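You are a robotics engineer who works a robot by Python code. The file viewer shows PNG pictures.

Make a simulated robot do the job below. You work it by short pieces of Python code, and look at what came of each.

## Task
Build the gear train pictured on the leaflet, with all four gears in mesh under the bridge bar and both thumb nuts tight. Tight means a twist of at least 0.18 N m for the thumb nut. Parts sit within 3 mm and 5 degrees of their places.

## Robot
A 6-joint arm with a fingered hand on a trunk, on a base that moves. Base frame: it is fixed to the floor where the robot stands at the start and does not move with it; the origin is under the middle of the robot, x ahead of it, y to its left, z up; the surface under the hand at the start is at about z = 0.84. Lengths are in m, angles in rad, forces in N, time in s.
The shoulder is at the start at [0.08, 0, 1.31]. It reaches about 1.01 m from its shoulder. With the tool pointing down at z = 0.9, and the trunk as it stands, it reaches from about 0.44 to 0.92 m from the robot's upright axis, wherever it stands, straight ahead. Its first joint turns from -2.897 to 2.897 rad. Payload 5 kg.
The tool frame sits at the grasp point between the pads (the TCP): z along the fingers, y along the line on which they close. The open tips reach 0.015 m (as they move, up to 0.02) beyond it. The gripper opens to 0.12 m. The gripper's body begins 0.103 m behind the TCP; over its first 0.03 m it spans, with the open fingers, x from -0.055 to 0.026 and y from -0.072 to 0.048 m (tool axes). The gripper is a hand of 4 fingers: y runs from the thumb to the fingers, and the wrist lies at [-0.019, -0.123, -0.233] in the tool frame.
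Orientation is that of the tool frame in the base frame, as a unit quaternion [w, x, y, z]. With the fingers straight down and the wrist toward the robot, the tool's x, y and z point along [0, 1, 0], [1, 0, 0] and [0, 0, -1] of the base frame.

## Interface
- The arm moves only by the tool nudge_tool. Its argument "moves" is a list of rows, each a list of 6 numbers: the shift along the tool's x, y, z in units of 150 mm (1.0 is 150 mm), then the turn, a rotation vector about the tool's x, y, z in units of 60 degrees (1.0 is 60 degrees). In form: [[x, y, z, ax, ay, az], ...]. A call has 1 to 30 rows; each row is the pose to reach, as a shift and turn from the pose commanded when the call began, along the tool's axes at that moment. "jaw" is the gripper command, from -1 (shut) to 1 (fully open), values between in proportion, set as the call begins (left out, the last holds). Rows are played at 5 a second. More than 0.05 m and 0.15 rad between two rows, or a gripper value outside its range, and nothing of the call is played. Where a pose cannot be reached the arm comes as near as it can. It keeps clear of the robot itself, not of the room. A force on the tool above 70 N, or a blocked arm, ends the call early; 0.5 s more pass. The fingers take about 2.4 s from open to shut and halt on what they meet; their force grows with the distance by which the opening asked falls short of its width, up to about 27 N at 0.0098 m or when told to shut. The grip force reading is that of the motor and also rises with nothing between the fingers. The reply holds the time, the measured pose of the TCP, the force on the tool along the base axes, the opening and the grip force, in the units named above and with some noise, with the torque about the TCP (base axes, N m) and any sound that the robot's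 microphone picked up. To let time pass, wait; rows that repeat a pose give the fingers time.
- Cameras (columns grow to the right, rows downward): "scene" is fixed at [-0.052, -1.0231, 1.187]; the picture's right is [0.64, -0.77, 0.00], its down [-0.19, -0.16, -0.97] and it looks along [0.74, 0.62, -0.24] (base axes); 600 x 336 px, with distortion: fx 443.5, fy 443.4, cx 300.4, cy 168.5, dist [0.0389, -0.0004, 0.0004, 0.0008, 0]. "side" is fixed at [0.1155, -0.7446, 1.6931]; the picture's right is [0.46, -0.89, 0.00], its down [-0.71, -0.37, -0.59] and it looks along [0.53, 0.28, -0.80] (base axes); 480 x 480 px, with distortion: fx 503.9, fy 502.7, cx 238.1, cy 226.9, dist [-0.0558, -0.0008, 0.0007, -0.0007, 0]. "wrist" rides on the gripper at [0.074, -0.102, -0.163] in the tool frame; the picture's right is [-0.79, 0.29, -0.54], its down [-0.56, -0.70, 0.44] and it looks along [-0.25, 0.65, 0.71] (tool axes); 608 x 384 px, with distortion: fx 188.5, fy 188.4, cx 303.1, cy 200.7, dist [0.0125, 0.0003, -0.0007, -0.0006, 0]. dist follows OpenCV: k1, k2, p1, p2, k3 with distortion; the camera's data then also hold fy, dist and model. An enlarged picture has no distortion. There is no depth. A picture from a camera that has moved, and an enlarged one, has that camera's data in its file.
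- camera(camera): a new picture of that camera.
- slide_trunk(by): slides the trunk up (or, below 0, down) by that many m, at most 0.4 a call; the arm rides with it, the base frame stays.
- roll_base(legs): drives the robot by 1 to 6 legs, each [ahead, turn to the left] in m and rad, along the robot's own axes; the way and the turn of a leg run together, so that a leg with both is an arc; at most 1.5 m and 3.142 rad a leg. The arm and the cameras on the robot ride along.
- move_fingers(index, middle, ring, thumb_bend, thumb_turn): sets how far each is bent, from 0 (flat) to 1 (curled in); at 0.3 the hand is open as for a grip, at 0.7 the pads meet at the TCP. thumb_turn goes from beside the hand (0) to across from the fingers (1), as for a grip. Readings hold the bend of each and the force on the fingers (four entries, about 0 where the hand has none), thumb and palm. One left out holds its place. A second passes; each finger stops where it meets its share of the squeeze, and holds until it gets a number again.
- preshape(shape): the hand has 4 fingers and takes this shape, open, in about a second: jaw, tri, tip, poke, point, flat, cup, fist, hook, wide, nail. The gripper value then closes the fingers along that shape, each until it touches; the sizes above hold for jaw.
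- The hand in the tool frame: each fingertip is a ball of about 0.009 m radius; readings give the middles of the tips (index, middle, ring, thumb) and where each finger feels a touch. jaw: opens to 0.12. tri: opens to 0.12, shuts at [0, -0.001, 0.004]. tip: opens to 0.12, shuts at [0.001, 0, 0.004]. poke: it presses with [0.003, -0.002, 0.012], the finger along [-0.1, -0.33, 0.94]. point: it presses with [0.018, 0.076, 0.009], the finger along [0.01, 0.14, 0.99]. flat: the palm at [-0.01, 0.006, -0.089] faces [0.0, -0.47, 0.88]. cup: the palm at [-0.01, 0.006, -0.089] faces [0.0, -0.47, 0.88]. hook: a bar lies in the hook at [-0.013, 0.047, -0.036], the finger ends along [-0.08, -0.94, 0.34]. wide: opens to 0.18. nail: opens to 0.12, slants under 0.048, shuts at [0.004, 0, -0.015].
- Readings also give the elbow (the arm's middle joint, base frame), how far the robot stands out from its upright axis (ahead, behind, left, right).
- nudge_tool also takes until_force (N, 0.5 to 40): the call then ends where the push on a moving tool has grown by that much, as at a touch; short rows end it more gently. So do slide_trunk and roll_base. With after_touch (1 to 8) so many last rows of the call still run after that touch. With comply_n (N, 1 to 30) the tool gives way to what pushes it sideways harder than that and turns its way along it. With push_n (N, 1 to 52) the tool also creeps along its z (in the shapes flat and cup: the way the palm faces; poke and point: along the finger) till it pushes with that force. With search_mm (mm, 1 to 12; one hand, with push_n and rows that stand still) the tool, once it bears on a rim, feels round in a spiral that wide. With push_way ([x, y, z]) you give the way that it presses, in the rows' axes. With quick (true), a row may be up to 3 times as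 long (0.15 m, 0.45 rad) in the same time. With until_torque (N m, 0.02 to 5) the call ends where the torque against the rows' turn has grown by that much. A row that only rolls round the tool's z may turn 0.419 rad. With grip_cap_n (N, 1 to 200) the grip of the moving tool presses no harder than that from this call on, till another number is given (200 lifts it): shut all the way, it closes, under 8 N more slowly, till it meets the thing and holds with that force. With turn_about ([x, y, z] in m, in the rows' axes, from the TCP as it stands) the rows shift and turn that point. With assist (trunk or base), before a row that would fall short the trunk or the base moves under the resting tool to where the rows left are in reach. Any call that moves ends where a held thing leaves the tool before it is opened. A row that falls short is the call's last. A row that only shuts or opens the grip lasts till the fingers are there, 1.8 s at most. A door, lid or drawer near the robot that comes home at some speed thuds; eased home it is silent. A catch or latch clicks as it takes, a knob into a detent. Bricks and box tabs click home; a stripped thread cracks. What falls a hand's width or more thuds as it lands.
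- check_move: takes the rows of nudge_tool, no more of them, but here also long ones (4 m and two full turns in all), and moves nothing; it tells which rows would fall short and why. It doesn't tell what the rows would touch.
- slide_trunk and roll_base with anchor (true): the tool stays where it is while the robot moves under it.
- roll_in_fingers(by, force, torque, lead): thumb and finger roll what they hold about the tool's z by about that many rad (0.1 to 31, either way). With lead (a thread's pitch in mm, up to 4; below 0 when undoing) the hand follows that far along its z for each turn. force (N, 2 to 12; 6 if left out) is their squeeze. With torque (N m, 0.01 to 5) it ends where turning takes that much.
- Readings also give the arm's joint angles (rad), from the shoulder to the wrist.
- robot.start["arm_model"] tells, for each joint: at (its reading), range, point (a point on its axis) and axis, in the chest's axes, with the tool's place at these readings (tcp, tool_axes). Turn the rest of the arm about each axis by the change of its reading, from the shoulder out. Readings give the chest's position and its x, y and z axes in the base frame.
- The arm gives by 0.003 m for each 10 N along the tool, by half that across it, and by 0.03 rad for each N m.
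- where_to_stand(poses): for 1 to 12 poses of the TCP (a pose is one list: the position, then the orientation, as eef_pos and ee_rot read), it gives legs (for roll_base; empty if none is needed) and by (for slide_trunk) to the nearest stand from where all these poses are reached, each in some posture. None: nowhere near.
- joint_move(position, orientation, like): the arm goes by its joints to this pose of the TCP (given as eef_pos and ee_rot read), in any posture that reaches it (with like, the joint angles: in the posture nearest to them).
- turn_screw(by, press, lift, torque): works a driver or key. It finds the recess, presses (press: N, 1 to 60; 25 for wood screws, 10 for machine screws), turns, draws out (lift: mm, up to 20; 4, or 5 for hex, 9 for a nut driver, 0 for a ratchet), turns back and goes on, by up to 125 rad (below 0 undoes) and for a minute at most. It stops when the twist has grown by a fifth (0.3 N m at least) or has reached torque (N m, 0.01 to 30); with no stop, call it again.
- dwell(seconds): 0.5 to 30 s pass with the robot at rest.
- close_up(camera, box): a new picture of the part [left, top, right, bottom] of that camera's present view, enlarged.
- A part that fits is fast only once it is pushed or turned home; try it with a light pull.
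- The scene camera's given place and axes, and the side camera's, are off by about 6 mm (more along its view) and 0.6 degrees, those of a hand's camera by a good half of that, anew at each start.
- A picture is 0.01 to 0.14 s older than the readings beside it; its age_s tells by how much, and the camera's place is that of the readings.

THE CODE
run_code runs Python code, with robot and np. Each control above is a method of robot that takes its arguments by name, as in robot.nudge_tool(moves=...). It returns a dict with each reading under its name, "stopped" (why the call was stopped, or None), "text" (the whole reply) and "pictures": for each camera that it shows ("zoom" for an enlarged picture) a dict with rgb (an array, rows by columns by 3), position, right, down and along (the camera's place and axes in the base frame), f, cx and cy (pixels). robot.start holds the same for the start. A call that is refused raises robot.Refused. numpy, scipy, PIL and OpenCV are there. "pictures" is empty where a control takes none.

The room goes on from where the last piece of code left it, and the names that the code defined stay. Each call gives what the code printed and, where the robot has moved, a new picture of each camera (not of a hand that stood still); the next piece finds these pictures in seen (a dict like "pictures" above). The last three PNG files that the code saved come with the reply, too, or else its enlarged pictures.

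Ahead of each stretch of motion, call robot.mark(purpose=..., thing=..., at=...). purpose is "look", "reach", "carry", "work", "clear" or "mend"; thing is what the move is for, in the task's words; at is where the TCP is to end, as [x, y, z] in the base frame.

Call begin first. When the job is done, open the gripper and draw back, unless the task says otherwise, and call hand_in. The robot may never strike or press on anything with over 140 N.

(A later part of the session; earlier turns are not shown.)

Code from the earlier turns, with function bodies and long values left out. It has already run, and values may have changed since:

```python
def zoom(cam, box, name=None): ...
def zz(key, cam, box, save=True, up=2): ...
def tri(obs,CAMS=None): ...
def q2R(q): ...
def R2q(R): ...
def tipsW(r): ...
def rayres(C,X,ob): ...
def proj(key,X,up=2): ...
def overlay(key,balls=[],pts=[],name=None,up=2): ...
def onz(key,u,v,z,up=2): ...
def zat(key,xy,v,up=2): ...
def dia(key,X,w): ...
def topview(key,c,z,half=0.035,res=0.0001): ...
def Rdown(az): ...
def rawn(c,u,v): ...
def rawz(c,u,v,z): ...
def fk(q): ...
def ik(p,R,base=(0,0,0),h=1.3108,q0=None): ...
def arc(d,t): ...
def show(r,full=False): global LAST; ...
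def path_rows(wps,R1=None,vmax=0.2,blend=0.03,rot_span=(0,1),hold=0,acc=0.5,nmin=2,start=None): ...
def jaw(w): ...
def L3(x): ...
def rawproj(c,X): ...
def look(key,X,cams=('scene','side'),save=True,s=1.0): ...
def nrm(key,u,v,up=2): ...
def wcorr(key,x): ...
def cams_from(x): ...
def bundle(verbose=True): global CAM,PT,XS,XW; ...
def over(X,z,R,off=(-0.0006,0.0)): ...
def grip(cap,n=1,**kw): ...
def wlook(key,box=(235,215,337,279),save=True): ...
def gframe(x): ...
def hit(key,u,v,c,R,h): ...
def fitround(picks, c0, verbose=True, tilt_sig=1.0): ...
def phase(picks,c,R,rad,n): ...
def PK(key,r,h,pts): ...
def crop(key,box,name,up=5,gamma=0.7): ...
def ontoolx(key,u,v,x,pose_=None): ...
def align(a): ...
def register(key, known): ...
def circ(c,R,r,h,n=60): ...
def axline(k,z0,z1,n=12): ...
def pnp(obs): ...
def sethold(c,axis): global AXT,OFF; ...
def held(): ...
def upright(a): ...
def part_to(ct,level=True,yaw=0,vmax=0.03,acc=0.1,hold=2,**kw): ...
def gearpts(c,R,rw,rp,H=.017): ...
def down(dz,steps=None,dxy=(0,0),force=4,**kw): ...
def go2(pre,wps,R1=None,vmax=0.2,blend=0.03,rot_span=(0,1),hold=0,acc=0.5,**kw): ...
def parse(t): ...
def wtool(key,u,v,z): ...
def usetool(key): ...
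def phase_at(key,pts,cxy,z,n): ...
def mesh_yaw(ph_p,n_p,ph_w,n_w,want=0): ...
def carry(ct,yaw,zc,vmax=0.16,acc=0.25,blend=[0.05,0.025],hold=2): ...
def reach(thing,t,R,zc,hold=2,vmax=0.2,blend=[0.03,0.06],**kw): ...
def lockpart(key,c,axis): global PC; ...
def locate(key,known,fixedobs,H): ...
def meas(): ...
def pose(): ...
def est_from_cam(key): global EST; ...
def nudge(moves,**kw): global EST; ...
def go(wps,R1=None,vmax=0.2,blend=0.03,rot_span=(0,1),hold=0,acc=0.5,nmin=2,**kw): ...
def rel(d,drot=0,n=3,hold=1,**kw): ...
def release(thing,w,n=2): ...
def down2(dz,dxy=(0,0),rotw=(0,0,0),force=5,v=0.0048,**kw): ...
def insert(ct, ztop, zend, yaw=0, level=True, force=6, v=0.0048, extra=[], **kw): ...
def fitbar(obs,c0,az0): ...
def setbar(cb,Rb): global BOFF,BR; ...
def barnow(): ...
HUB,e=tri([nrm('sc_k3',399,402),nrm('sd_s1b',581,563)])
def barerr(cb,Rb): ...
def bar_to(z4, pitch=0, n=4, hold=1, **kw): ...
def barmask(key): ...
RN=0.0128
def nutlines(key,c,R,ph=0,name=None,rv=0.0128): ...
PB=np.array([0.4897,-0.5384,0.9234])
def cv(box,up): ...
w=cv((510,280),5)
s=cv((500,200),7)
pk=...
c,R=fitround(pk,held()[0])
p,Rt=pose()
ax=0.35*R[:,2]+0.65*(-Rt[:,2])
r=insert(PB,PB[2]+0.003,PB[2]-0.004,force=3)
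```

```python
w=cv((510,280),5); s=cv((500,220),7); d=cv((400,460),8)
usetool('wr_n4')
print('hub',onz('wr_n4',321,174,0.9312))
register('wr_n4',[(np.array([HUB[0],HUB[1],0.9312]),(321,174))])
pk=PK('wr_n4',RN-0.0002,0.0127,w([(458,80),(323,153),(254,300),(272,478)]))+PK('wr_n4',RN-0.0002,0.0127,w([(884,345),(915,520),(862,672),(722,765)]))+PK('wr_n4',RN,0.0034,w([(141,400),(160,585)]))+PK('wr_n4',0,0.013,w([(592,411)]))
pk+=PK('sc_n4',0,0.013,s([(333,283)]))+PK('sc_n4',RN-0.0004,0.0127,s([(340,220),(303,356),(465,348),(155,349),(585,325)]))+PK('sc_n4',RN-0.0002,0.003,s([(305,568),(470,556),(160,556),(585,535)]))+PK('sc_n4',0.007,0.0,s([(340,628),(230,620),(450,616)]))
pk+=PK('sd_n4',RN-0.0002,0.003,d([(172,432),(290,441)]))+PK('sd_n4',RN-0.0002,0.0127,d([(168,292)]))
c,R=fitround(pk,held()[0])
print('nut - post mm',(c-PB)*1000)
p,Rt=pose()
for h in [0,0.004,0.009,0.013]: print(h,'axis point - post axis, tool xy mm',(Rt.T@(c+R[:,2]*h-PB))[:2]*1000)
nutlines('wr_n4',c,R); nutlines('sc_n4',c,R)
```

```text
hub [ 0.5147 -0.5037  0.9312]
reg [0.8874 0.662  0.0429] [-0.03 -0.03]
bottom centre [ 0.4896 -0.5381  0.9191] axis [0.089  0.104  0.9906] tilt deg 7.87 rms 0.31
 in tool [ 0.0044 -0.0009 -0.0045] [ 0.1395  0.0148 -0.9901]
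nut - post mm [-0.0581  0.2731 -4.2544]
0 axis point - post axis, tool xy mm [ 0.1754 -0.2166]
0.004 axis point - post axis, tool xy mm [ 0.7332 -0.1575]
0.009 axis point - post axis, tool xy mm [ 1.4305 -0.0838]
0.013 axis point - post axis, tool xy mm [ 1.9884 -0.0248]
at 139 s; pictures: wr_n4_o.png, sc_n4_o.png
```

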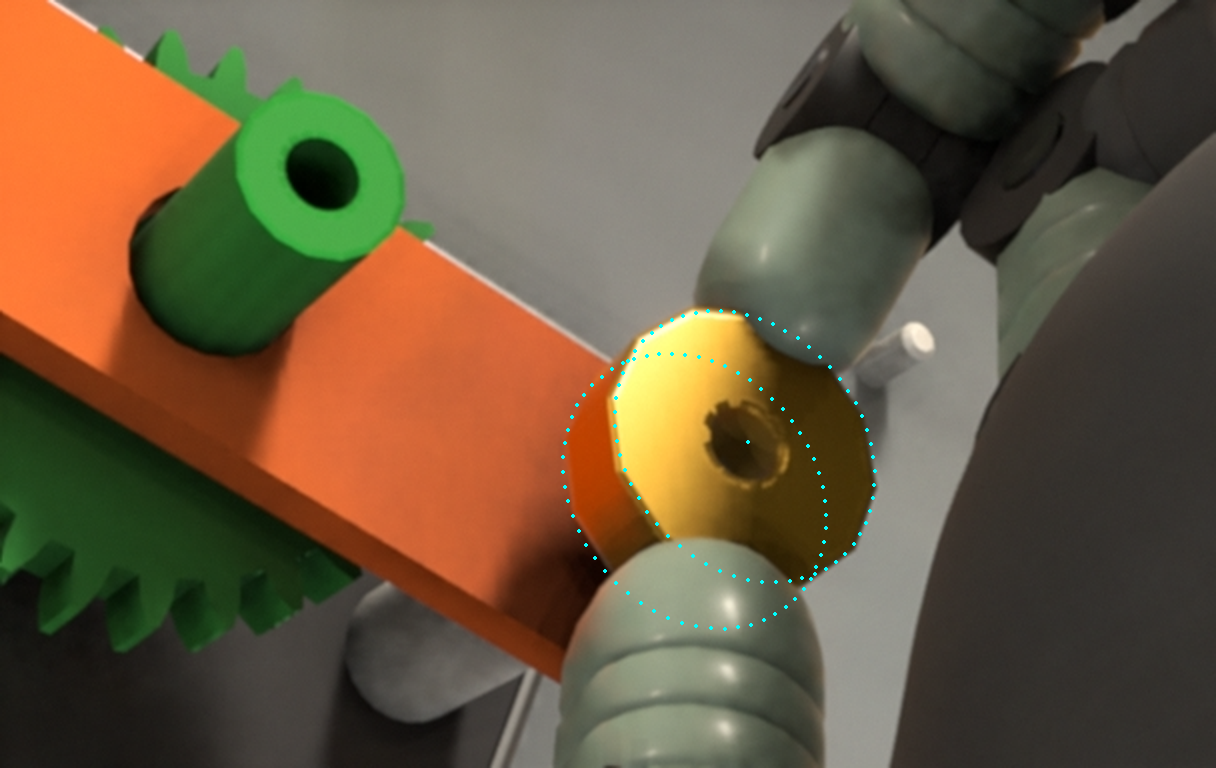

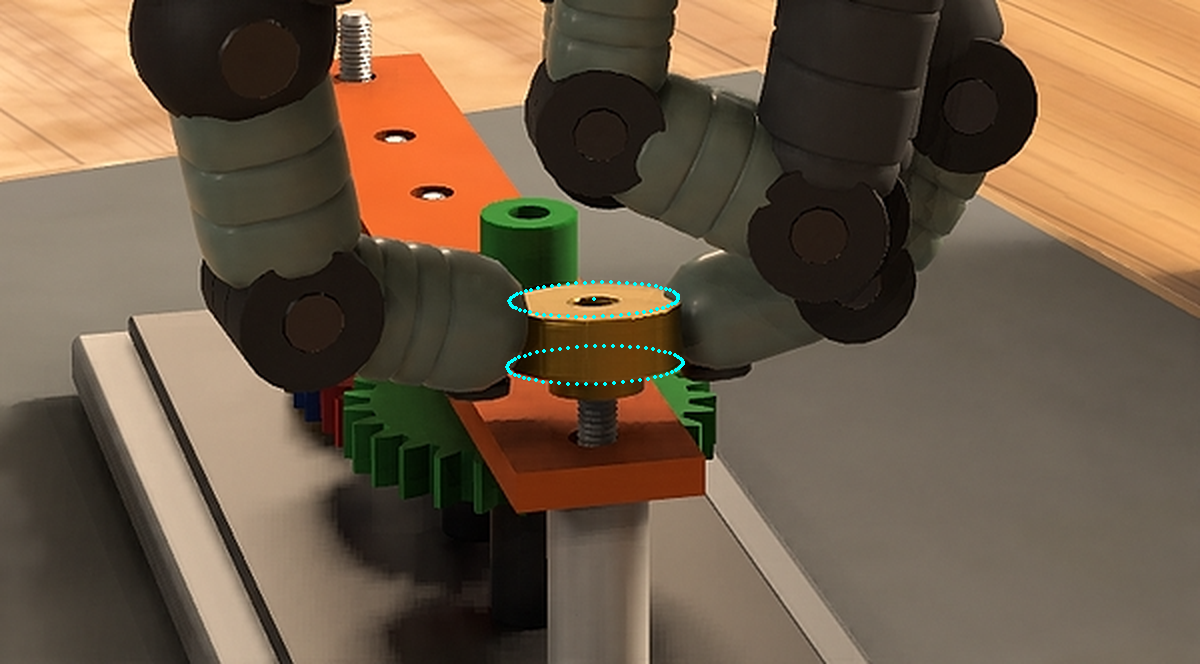

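```python
robot.mark(purpose='carry',thing='thumb nut',at=L3(pose()[0]+[-0.0007,-0.001,-0.002]))
rows=[[x/0.15,y/0.15,z/0.15,0,0,0] for x,y,z in [(-0.0006,0.0001,0),(-0.0012,0.0002,0),(-0.0013,0.0002,0.0003),(-0.0013,0.0002,0.001),(-0.0013,0.0002,0.0018),(-0.0013,0.0002,0.0025),(-0.0013,0.0002,0.0025),(-0.0013,0.0002,0.0025)]]
r=nudge(rows,until_force=2.5)
wlook('n5',(245,195,347,259))
look('n5',PB+[0,0,0.005],cams=('scene',),save=False)
crop('sc_n5',(500,220,710,480),'c1.png',up=7,gamma=0.7)
crop('wr_n5',(510,280,890,620),'c2.png',up=5,gamma=0.7)
```

```text
t 141.1 pos [0.4879, -0.5432, 0.9122] az -35.74 zax [0.0018 0.0009] F [-1.5, -1.3, -0.7] T [0.03, -0.01, 0.01] w 0.0196 gf 4.8 ff [5.4, 0.0, 0.0, 0.0, 6.1, 0.0] stop None
   | mean force: [-0.96, -0.65, -0.34]
   | touch: [[0.006, 0.0122, -0.0147], -, -, [0.0016, -0.0133, -0.0177]]
   | joints allow a turn about the tool's z of: [1.571, -1.047]
   reading - commanded mm [0.6 0.2 0.1]
at 141 s; pictures: scene, wrist, side, wr_n5.png, c1.png, c2.png
```

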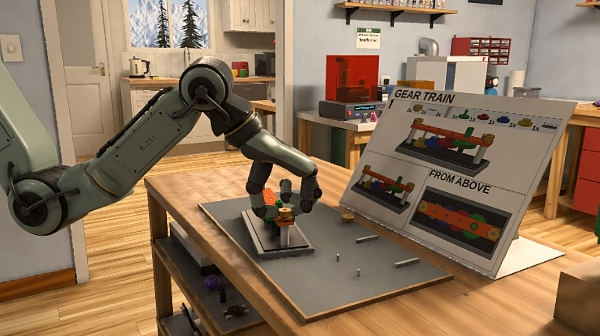

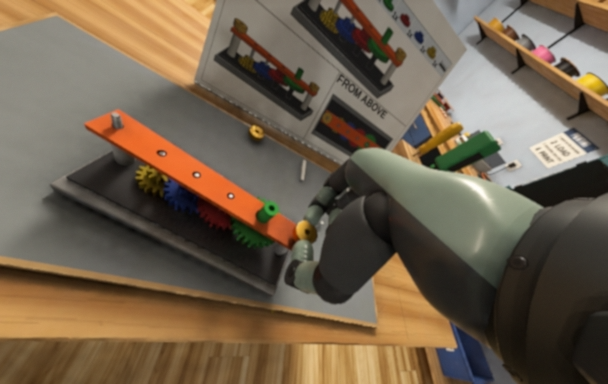

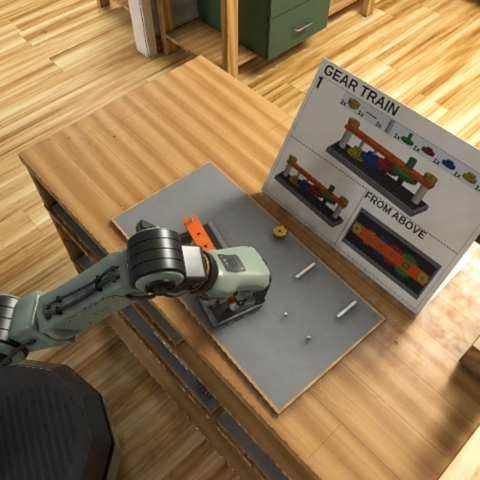

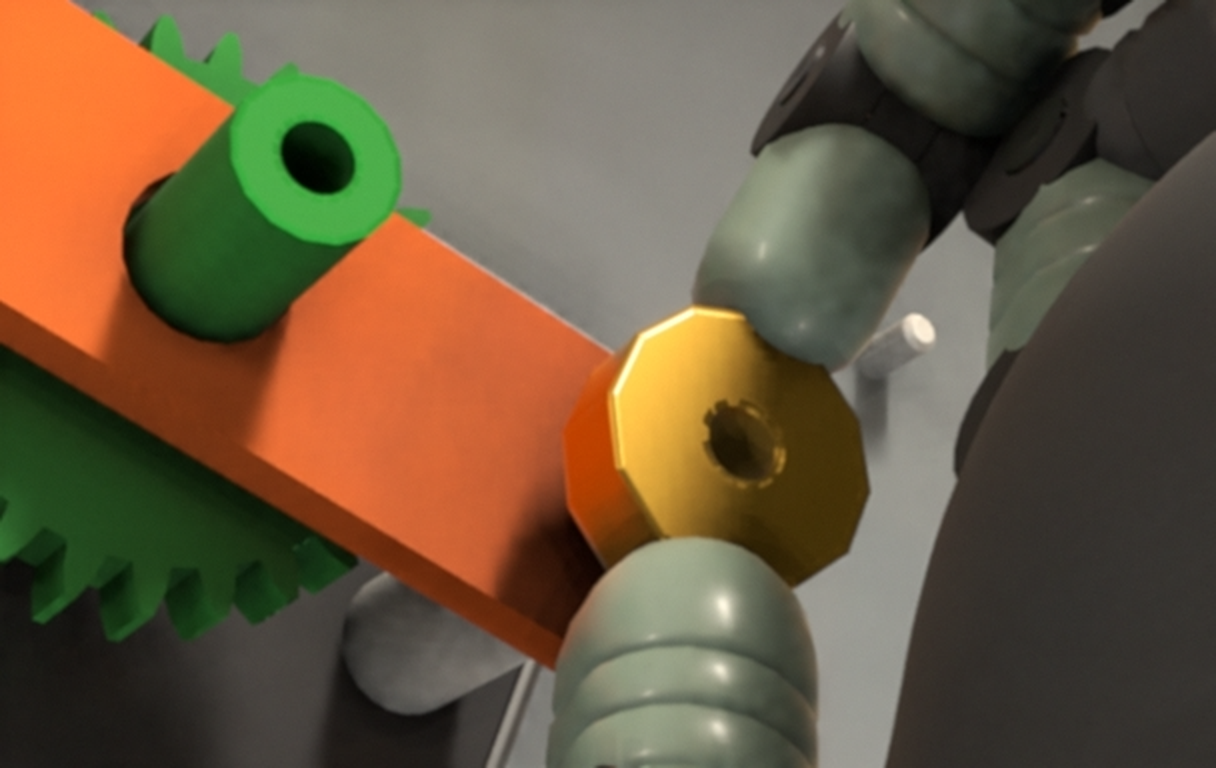

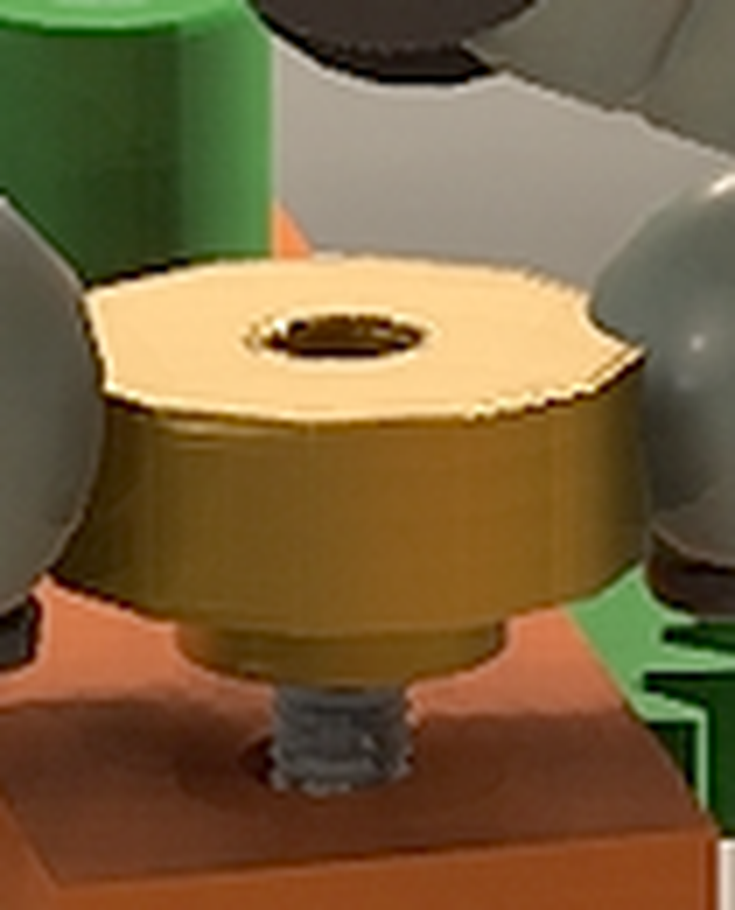

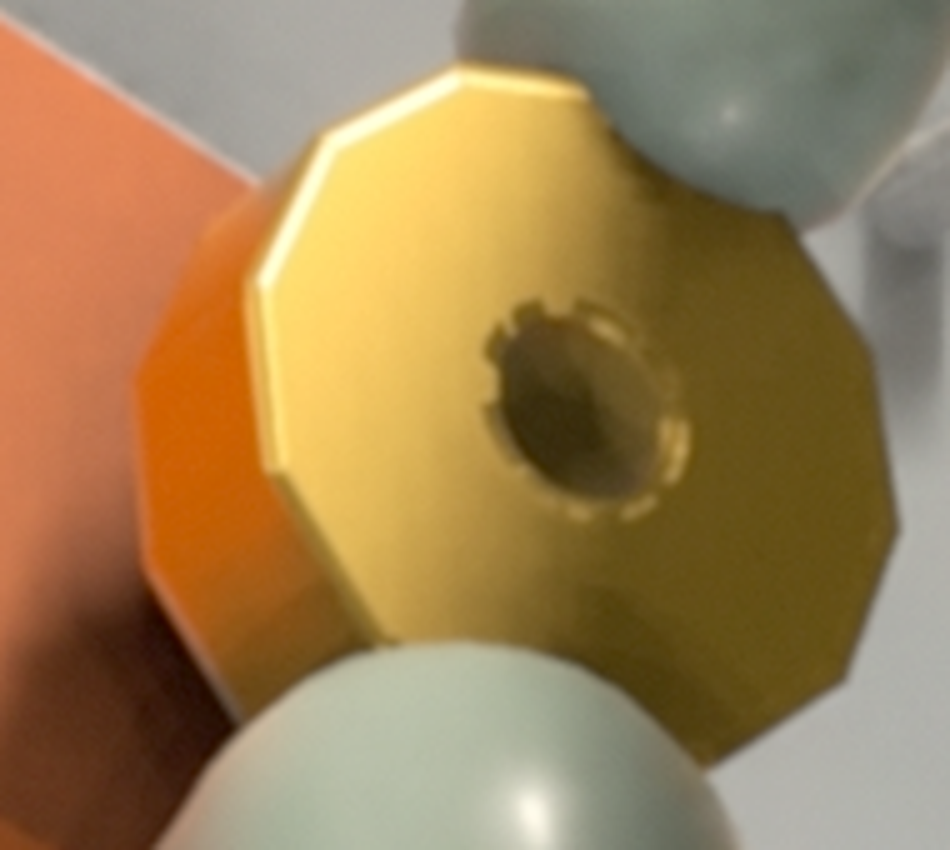

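```python
robot.mark(purpose='carry',thing='thumb nut',at=L3(pose()[0]+[-0.0003,-0.0004,-0.004]))
rows=[[x/0.15,y/0.15,z/0.15,0,0,0] for x,y,z in [(-0.0003,0,0.0004),(-0.0005,-0.0001,0.0012),(-0.0005,-0.0001,0.002),(-0.0005,-0.0001,0.0028),(-0.0005,-0.0001,0.0036),(-0.0005,-0.0001,0.0042),(-0.0005,-0.0001,0.0042),(-0.0005,-0.0001,0.0042)]]
r=nudge(rows,until_force=2.5)
print(r['text'])
wlook('n6',(245,195,347,259))
look('n6',PB+[0,0,0.005],cams=('scene',),save=False)
crop('sc_n6',(500,220,710,480),'c1.png',up=7,gamma=0.7)
crop('wr_n6',(510,280,890,620),'c2.png',up=5,gamma=0.7)
```

```text
t 142.6 pos [0.4875, -0.5429, 0.9105] az -35.74 zax [0.0018 0.0009] F [-0.1, -0.2, 0.6] T [0.0, 0.0, -0.03] w 0.0193 gf 6.0 ff [6.9, 0.0, 0.0, 0.0, 6.3, 0.1] stop stopped in row 5: the force on the tool changed by as much as was asked; the commanded pose now lies on the row's line, as far along as the tool got
   | touch: [[0.0067, 0.0126, -0.014], -, -, [0.0024, -0.0136, -0.017]]
   | joints allow a turn about the tool's z of: [1.571, -1.047]
   | stopped in row 5: the force on the tool changed by as much as was asked; the commanded pose now lies on the row's line, as far along as the tool got
   reading - commanded mm [0.4 0.8 2.6]
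time: 142.6
eef_pos: [0.4875, -0.5429, 0.9105]
ee_rot: [0.0, 0.89, 0.456, 0.001]
force: [-0.1, -0.2, 0.6]
torque: [0.0, 0.0, -0.03]
grip_width: 0.0193
grip_force: 6.0
shape: nail
bend: [0.73, 1.0, 1.0, 0.48, 1.0]
finger forces: [6.9, 0.0, 0.0, 0.0, 6.3, 0.1]
fingertips: [[0.0047, 0.0178, -0.0146], [-0.0115, -0.0026, -0.068], [-0.0326, -0.0065, -0.0772], [0.0033, -0.0216, -0.0172]]
touch: [[0.0067, 0.0126, -0.014], -, -, [0.0024, -0.0136, -0.017]]
joint angles: [0.367, 0.389, 0.0, 1.902, 0.257, -1.684, -0.319]
elbow: [0.2345, -0.2434, 0.9507]
joints allow a turn about the tool's z of: [1.571, -1.047]
trunk travel left (down, up): [-0.589, 0.251]
robot x, y, heading: [0.0785, -0.0255, -0.68]
stands out: [0.711, 0.296, 0.338, 0.338]
chest position: [0.0794, -0.0281, 1.3109]
chest axes: [[0.7749, -0.6321, -0.0001], [0.6321, 0.7749, 0.0001], [0.0, -0.0001, 1.0]]
stopped in row 5: the force on the tool changed by as much as was asked; the commanded pose now lies on the row's line, as far along as the tool got
at 143 s; pictures: scene, wrist, side, wr_n6.png, c1.png, c2.png
```

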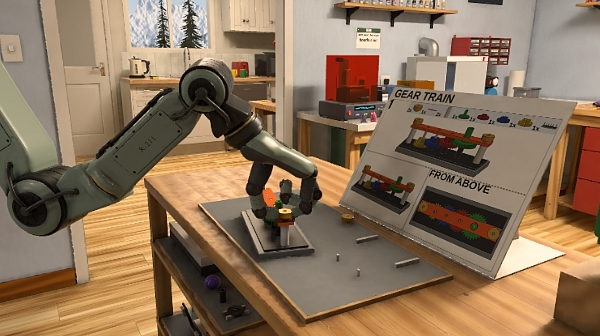

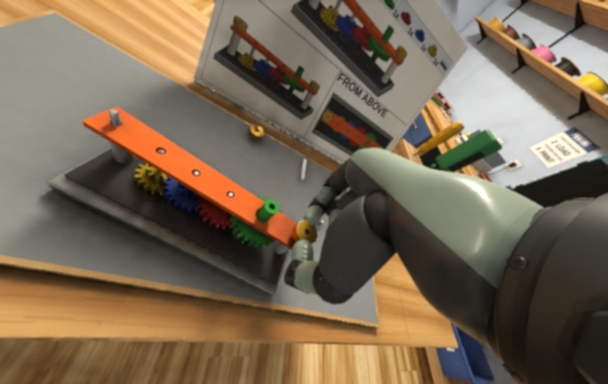

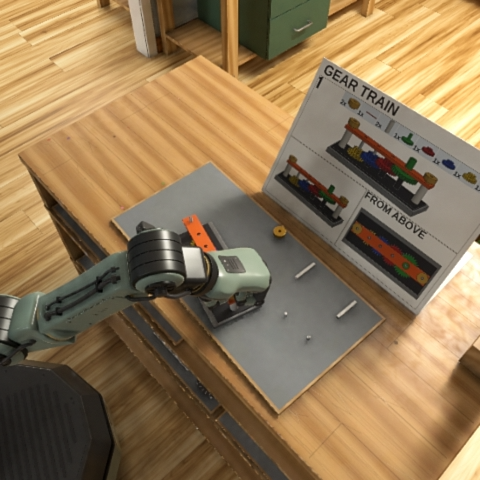

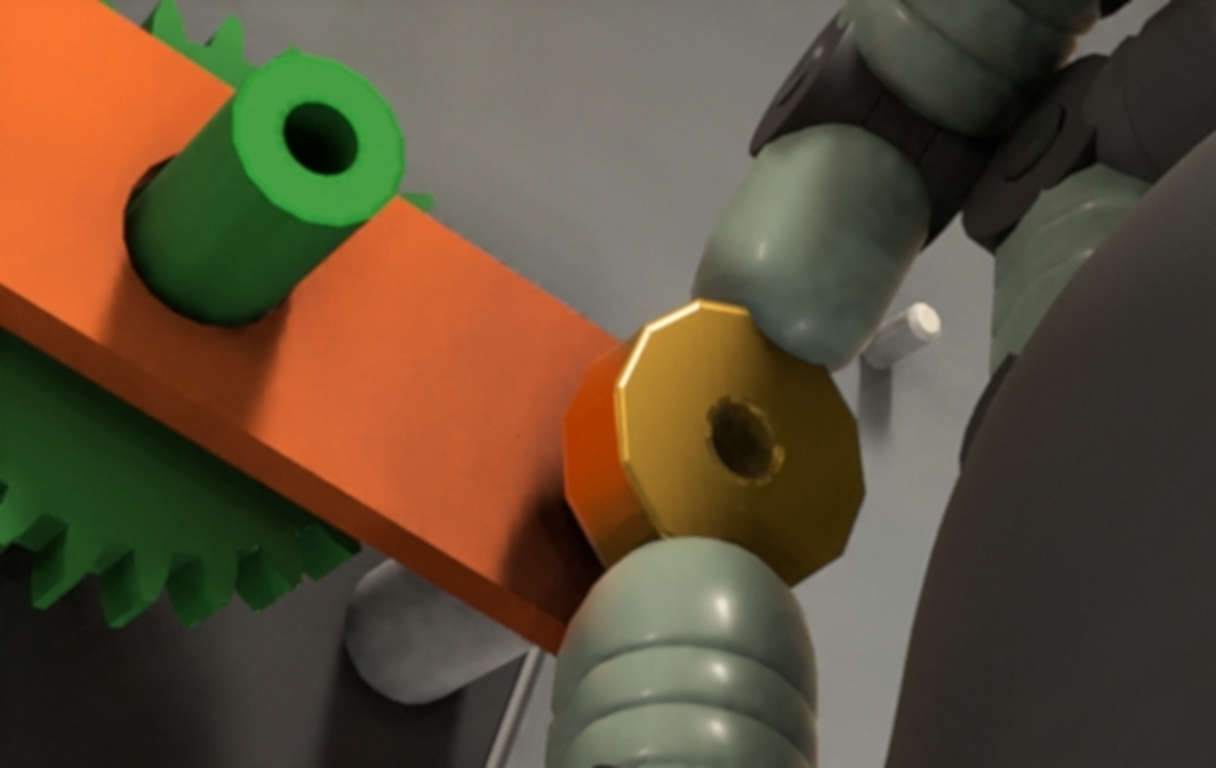

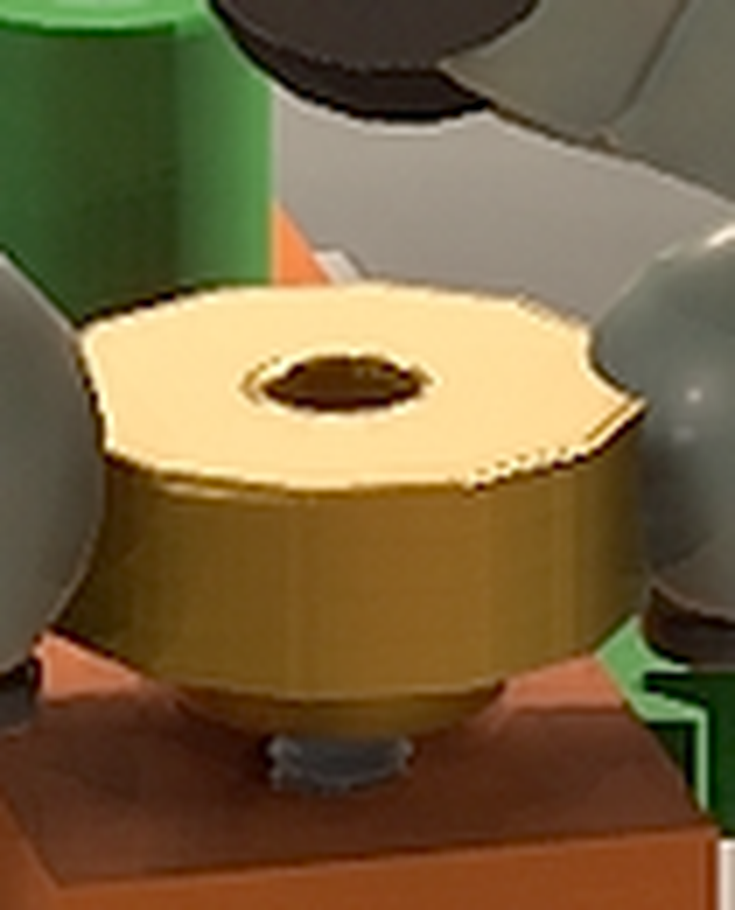

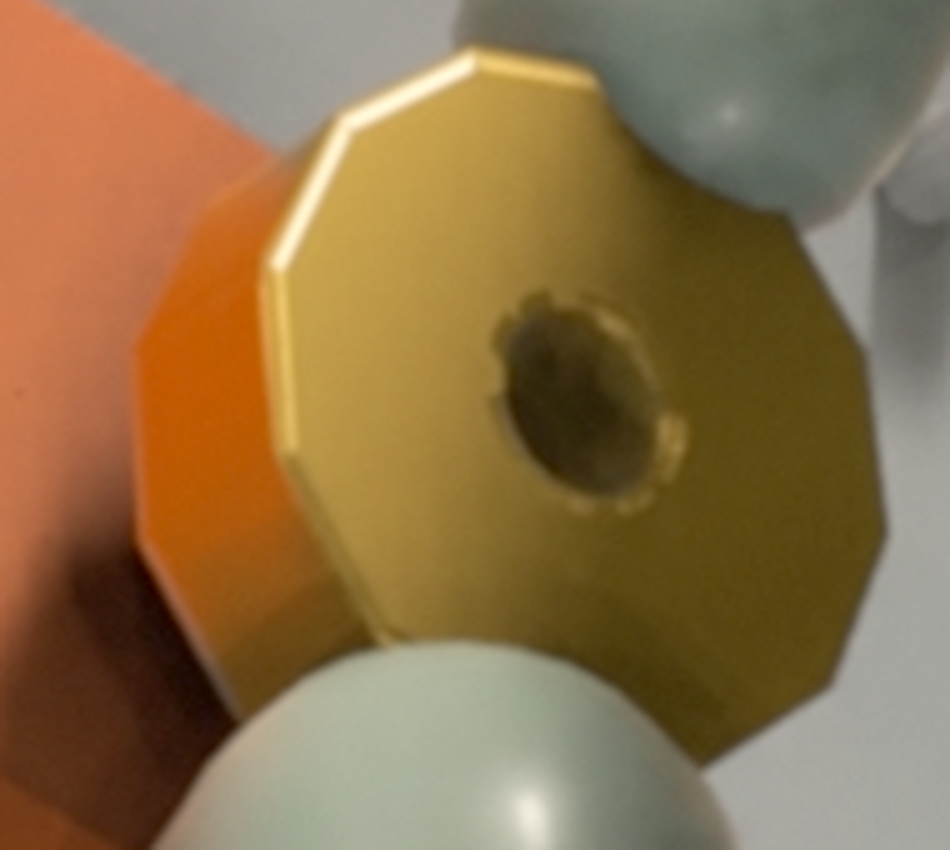

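```python
robot.mark(purpose='work',thing='thumb nut',at=L3(pose()[0]+[0,0,-0.004]))
r=robot.roll_in_fingers(by=14,lead=1,force=6,torque=0.1)
show(r); print(r['text']); EST=meas()
wlook('n7',(245,195,347,259))
look('n7',PB+[0,0,0.005],cams=('scene',),save=False)
crop('sc_n7',(500,220,710,480),'c1.png',up=7,gamma=0.7)
overlay('sc_n7',name='c2.png')
```

```text
t 186.4 pos [0.485, -0.5432, 0.9081] az -35.74 zax [0.0018 0.0009] F [0.1, -0.5, -0.3] T [-0.01, 0.05, 0.0] w 0.0272 gf 0.1 ff [0.1, 0.0, 0.0, 0.1, 0.1, 0.0] stop None
   | fingers rolled: 13.963
   | strokes: 22
time: 186.4
eef_pos: [0.485, -0.5432, 0.9081]
ee_rot: [0.0, 0.89, 0.456, 0.001]
force: [0.1, -0.5, -0.3]
torque: [-0.01, 0.05, 0.0]
grip_width: 0.0272
grip_force: 0.1
shape: nail
bend: [0.71, 0.95, 0.97, 0.48, 1.0]
finger forces: [0.1, 0.0, 0.0, 0.1, 0.1, 0.0]
fingertips: [[0.0097, 0.0234, -0.0141], [-0.0119, -0.0037, -0.0581], [-0.0335, -0.0073, -0.0686], [-0.0021, -0.0224, -0.0174]]
joint angles: [0.368, 0.384, 0.0, 1.902, 0.257, -1.681, -0.321]
elbow: [0.236, -0.2407, 0.9485]
trunk travel left (down, up): [-0.589, 0.251]
robot x, y, heading: [0.0784, -0.0255, -0.68]
stands out: [0.714, 0.296, 0.338, 0.338]
chest position: [0.0793, -0.028, 1.3109]
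chest axes: [[0.7748, -0.6322, 0.0], [0.6322, 0.7748, 0.0001], [0.0, -0.0001, 1.0]]
fingers rolled: 13.963
strokes: 22
at 186 s; pictures: scene, wrist, side, wr_n7.png, c1.png, c2.png
```

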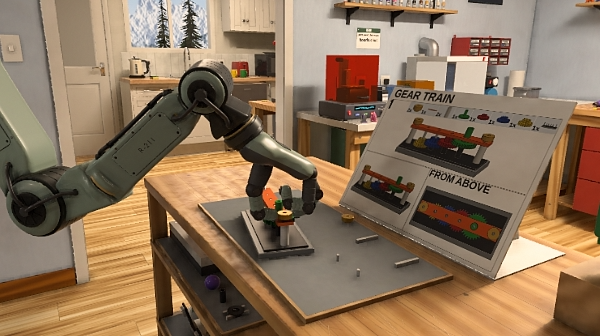

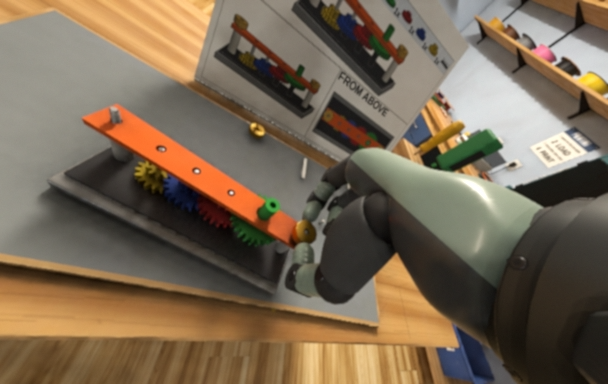

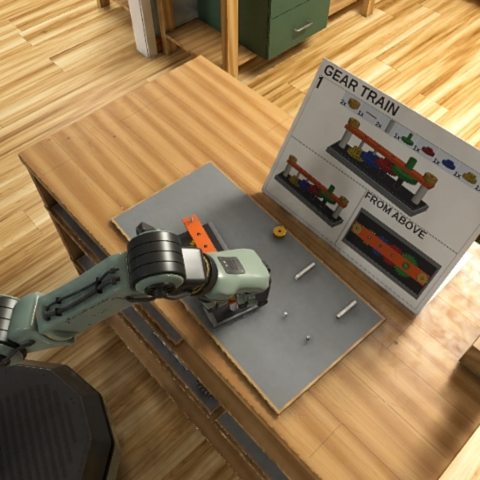

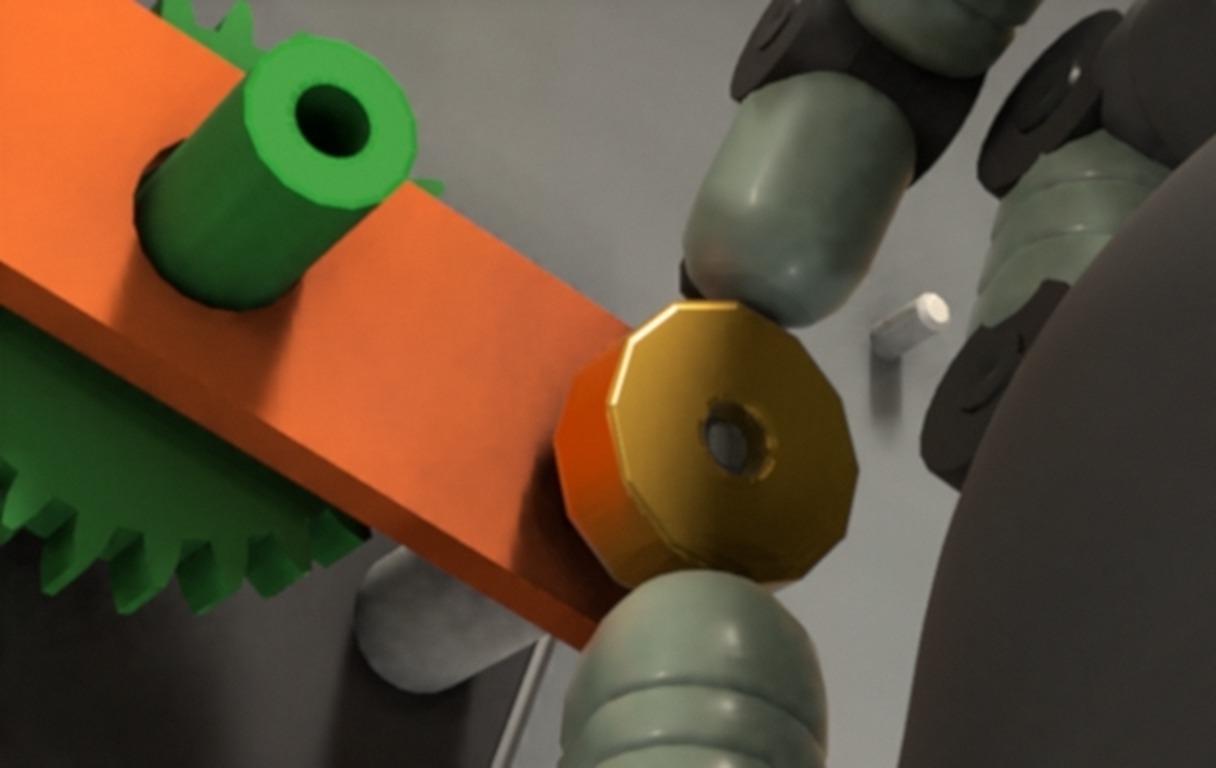

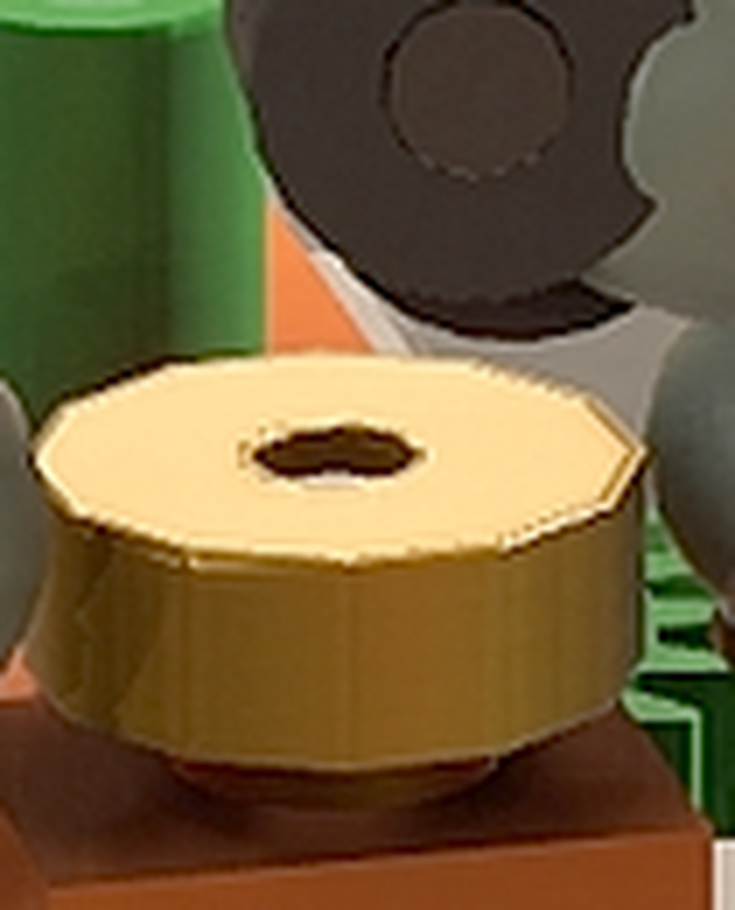

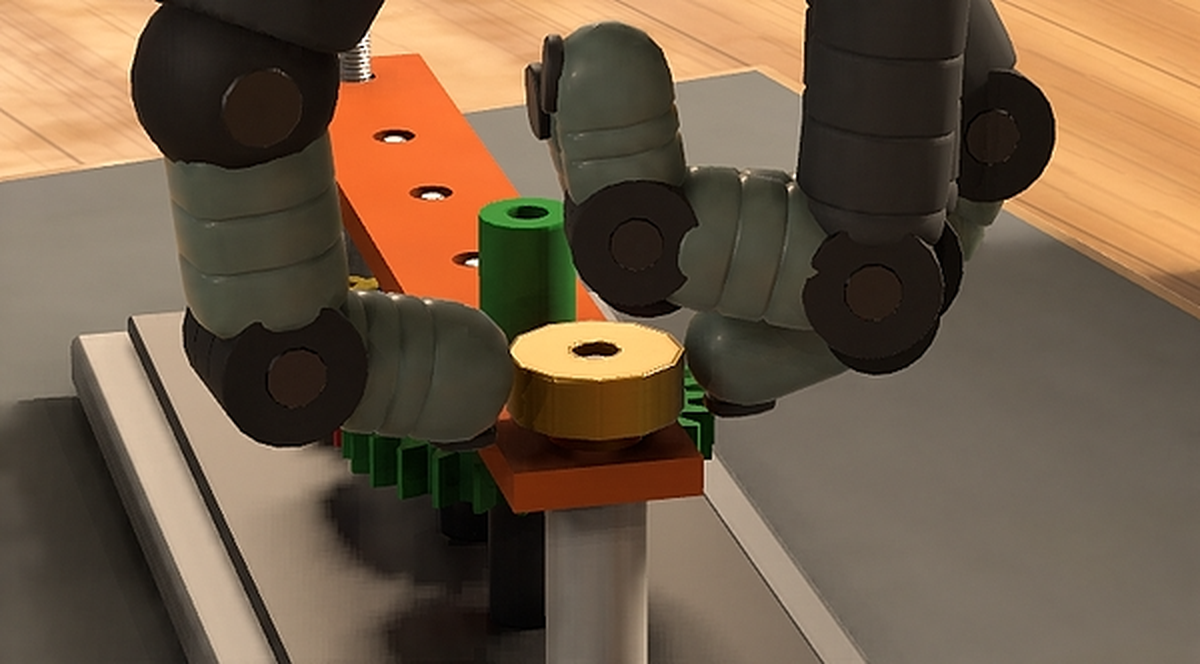

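```python
robot.mark(purpose='work',thing='thumb nut',at=L3(pose()[0]+[0,0,-0.0006]))
r=robot.roll_in_fingers(by=8,lead=1,force=8,torque=0.26)
show(r); print(r['text']); EST=meas()
wlook('n8',(245,195,347,259))
look('n8',PB+[0,0,0.005],cams=('scene',),save=False)
crop('sc_n8',(500,220,710,480),'c1.png',up=7,gamma=0.7)
overlay('sc_n8',name='c2.png')
```

```text
t 220.8 pos [0.4858, -0.5418, 0.907] az -35.74 zax [0.0018 0.0009] F [0.3, 1.0, 0.1] T [-0.03, 0.0, 0.01] w 0.0274 gf 0.1 ff [0.1, 0.0, 0.1, 0.0, 0.1, 0.0] stop None
   | mean force: [0.6, -0.74, 0.05]
   | fingers rolled: 7.976
   | strokes: 16
time: 220.8
eef_pos: [0.4858, -0.5418, 0.907]
ee_rot: [0.0, 0.89, 0.456, 0.001]
force: [0.3, 1.0, 0.1]
mean force: [0.6, -0.74, 0.05]
torque: [-0.03, 0.0, 0.01]
grip_width: 0.0274
grip_force: 0.1
shape: nail
bend: [0.71, 0.92, 0.94, 0.48, 1.0]
finger forces: [0.1, 0.0, 0.1, 0.0, 0.1, 0.0]
fingertips: [[0.009, 0.0242, -0.014], [-0.0115, -0.0039, -0.0547], [-0.033, -0.0078, -0.0643], [-0.0021, -0.0224, -0.0174]]
joint angles: [0.368, 0.382, 0.0, 1.901, 0.257, -1.677, -0.321]
elbow: [0.2324, -0.2433, 0.9468]
trunk travel left (down, up): [-0.589, 0.251]
robot x, y, heading: [0.0784, -0.0255, -0.68]
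stands out: [0.714, 0.296, 0.338, 0.338]
chest position: [0.0793, -0.028, 1.3109]
chest axes: [[0.7749, -0.6321, 0.0], [0.6321, 0.7749, 0.0], [0.0, -0.0001, 1.0]]
fingers rolled: 7.976
strokes: 16
at 221 s; pictures: scene, wrist, side, wr_n8.png, c1.png, c2.png
```

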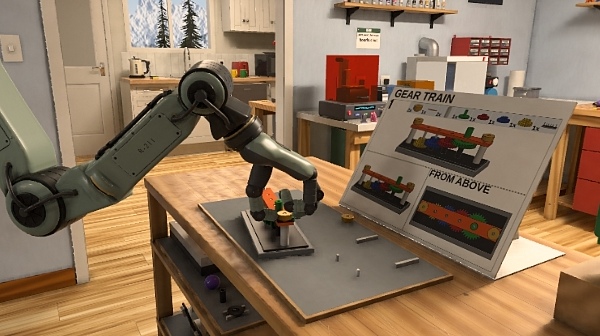

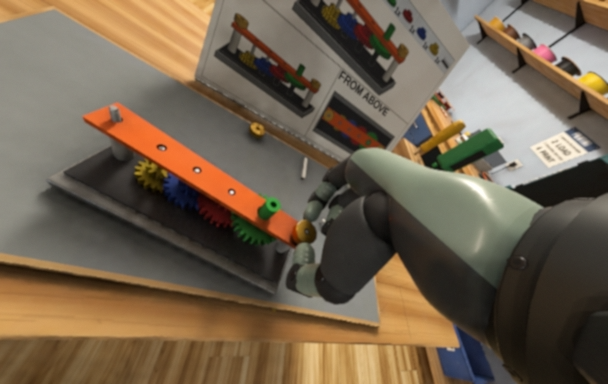

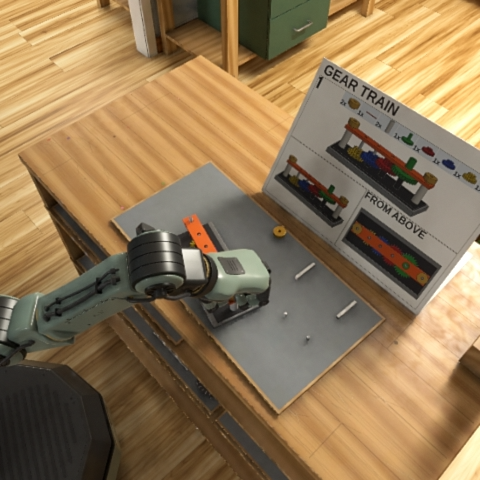

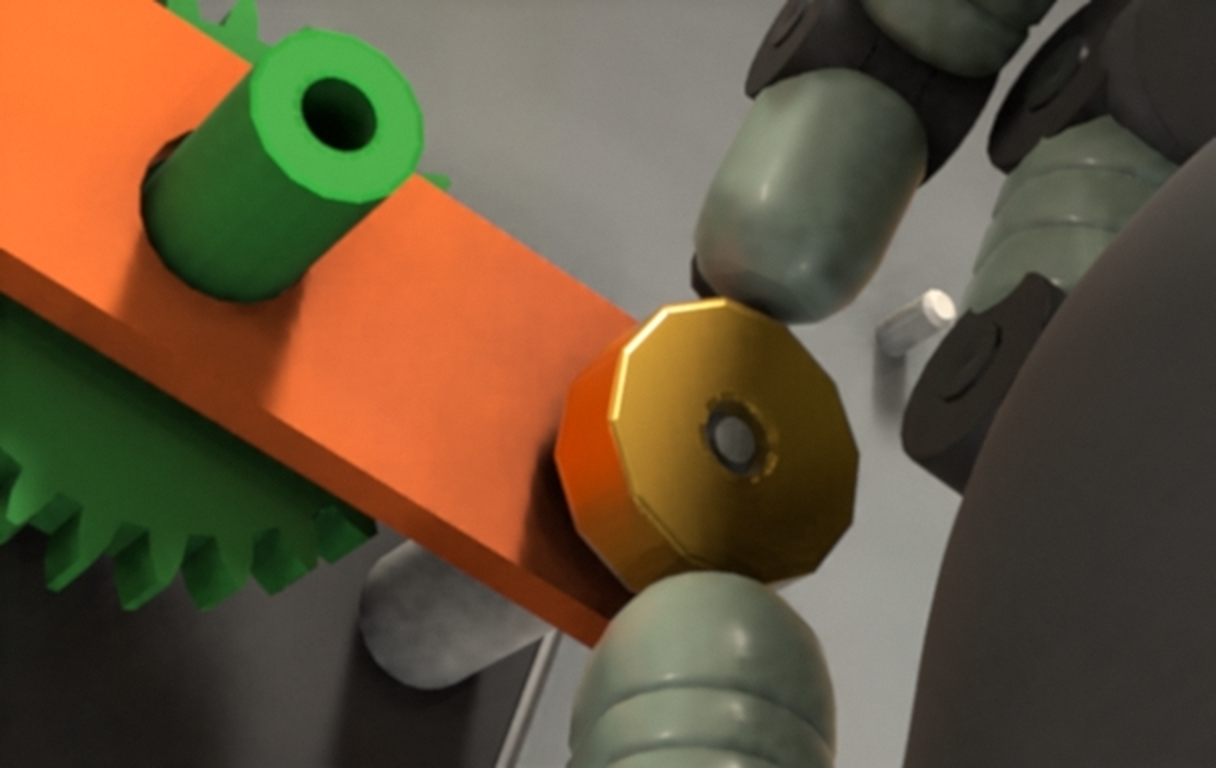

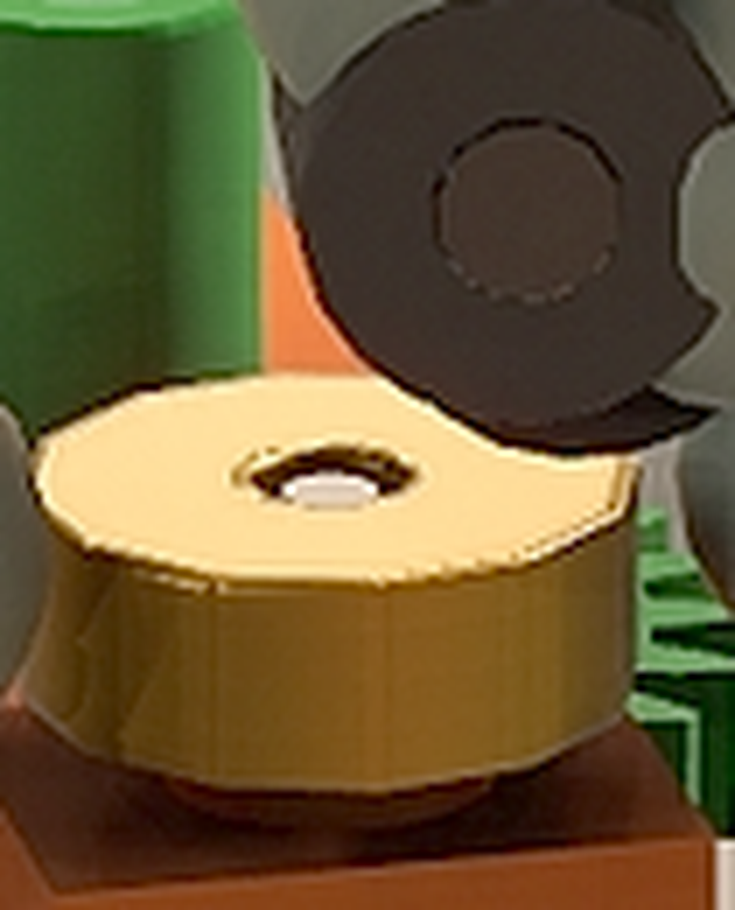

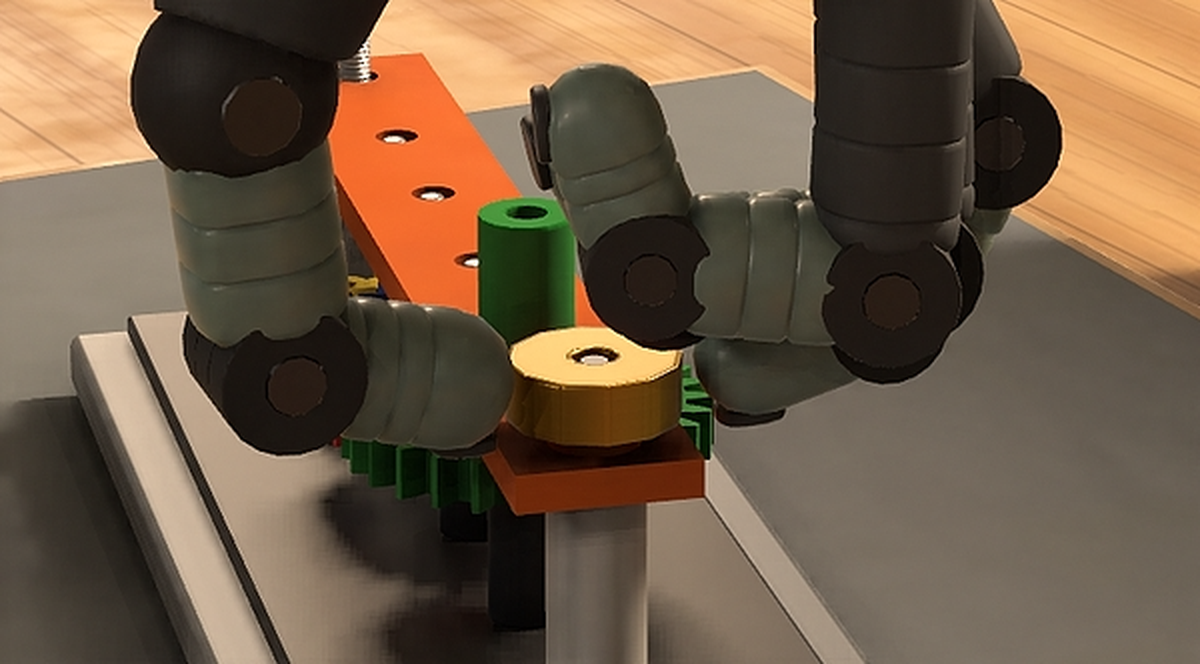

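```python
robot.mark(purpose='work',thing='thumb nut',at=L3(pose()[0]+[0,0,0.0007]))
print(wtool('wr_n8',740,438,-0.017))
rows=[[0,0,z/0.15,0,0,0] for z in (-0.0004,-0.0007,-0.0007,-0.0007,-0.0007,-0.0007)]
r=nudge(rows,jaw=-1,grip_cap_n=24)
print(r['text'])
wlook('n9',(245,195,347,259))
look('n9',PB+[0,0,0.005],cams=('scene',),save=False)
crop('sc_n9',(400,280,800,530),'c1.png',up=6,gamma=0.6)
```

```text
[ 0.0044  0.0004 -0.017 ]
t 222.6 pos [0.4852, -0.5426, 0.9056] az -35.74 zax [0.0018 0.0009] F [-1.2, -3.1, 0.3] T [0.05, 0.0, -0.03] w 0.0201 gf 24.1 ff [20.6, 0.1, 0.1, 0.0, 18.9, 0.0] stop None
   | mean force: [-0.54, -2.56, -0.2]
   | touch: [[0.0048, 0.0127, -0.0147], -, -, [0.0051, -0.012, -0.0171]]
   | joints allow a turn about the tool's z of: [1.571, -1.047]
   reading - commanded mm [-0.6 -0.8 -2.1]
time: 222.6
eef_pos: [0.4852, -0.5426, 0.9056]
ee_rot: [0.0, 0.89, 0.456, 0.001]
force: [-1.2, -3.1, 0.3]
mean force: [-0.54, -2.56, -0.2]
torque: [0.05, 0.0, -0.03]
grip_width: 0.0201
grip_force: 24.1
shape: nail
bend: [0.73, 1.0, 1.0, 0.48, 1.0]
finger forces: [20.6, 0.1, 0.1, 0.0, 18.9, 0.0]
fingertips: [[0.0035, 0.0192, -0.0146], [-0.0121, -0.0025, -0.0692], [-0.0329, -0.0059, -0.0774], [0.0029, -0.0183, -0.0182]]
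touch: [[0.0048, 0.0127, -0.0147], -, -, [0.0051, -0.012, -0.0171]]
joint angles: [0.37, 0.38, 0.0, 1.901, 0.257, -1.676, -0.323]
elbow: [0.2316, -0.2396, 0.9499]
joints allow a turn about the tool's z of: [1.571, -1.047]
trunk travel left (down, up): [-0.589, 0.251]
robot x, y, heading: [0.0785, -0.0255, -0.68]
stands out: [0.71, 0.296, 0.338, 0.338]
chest position: [0.0798, -0.0277, 1.3108]
chest axes: [[0.7748, -0.6322, -0.0003], [0.6322, 0.7748, 0.0004], [0.0, -0.0005, 1.0]]
at 223 s; pictures: scene, wrist, side, wr_n9.png, c1.png
```

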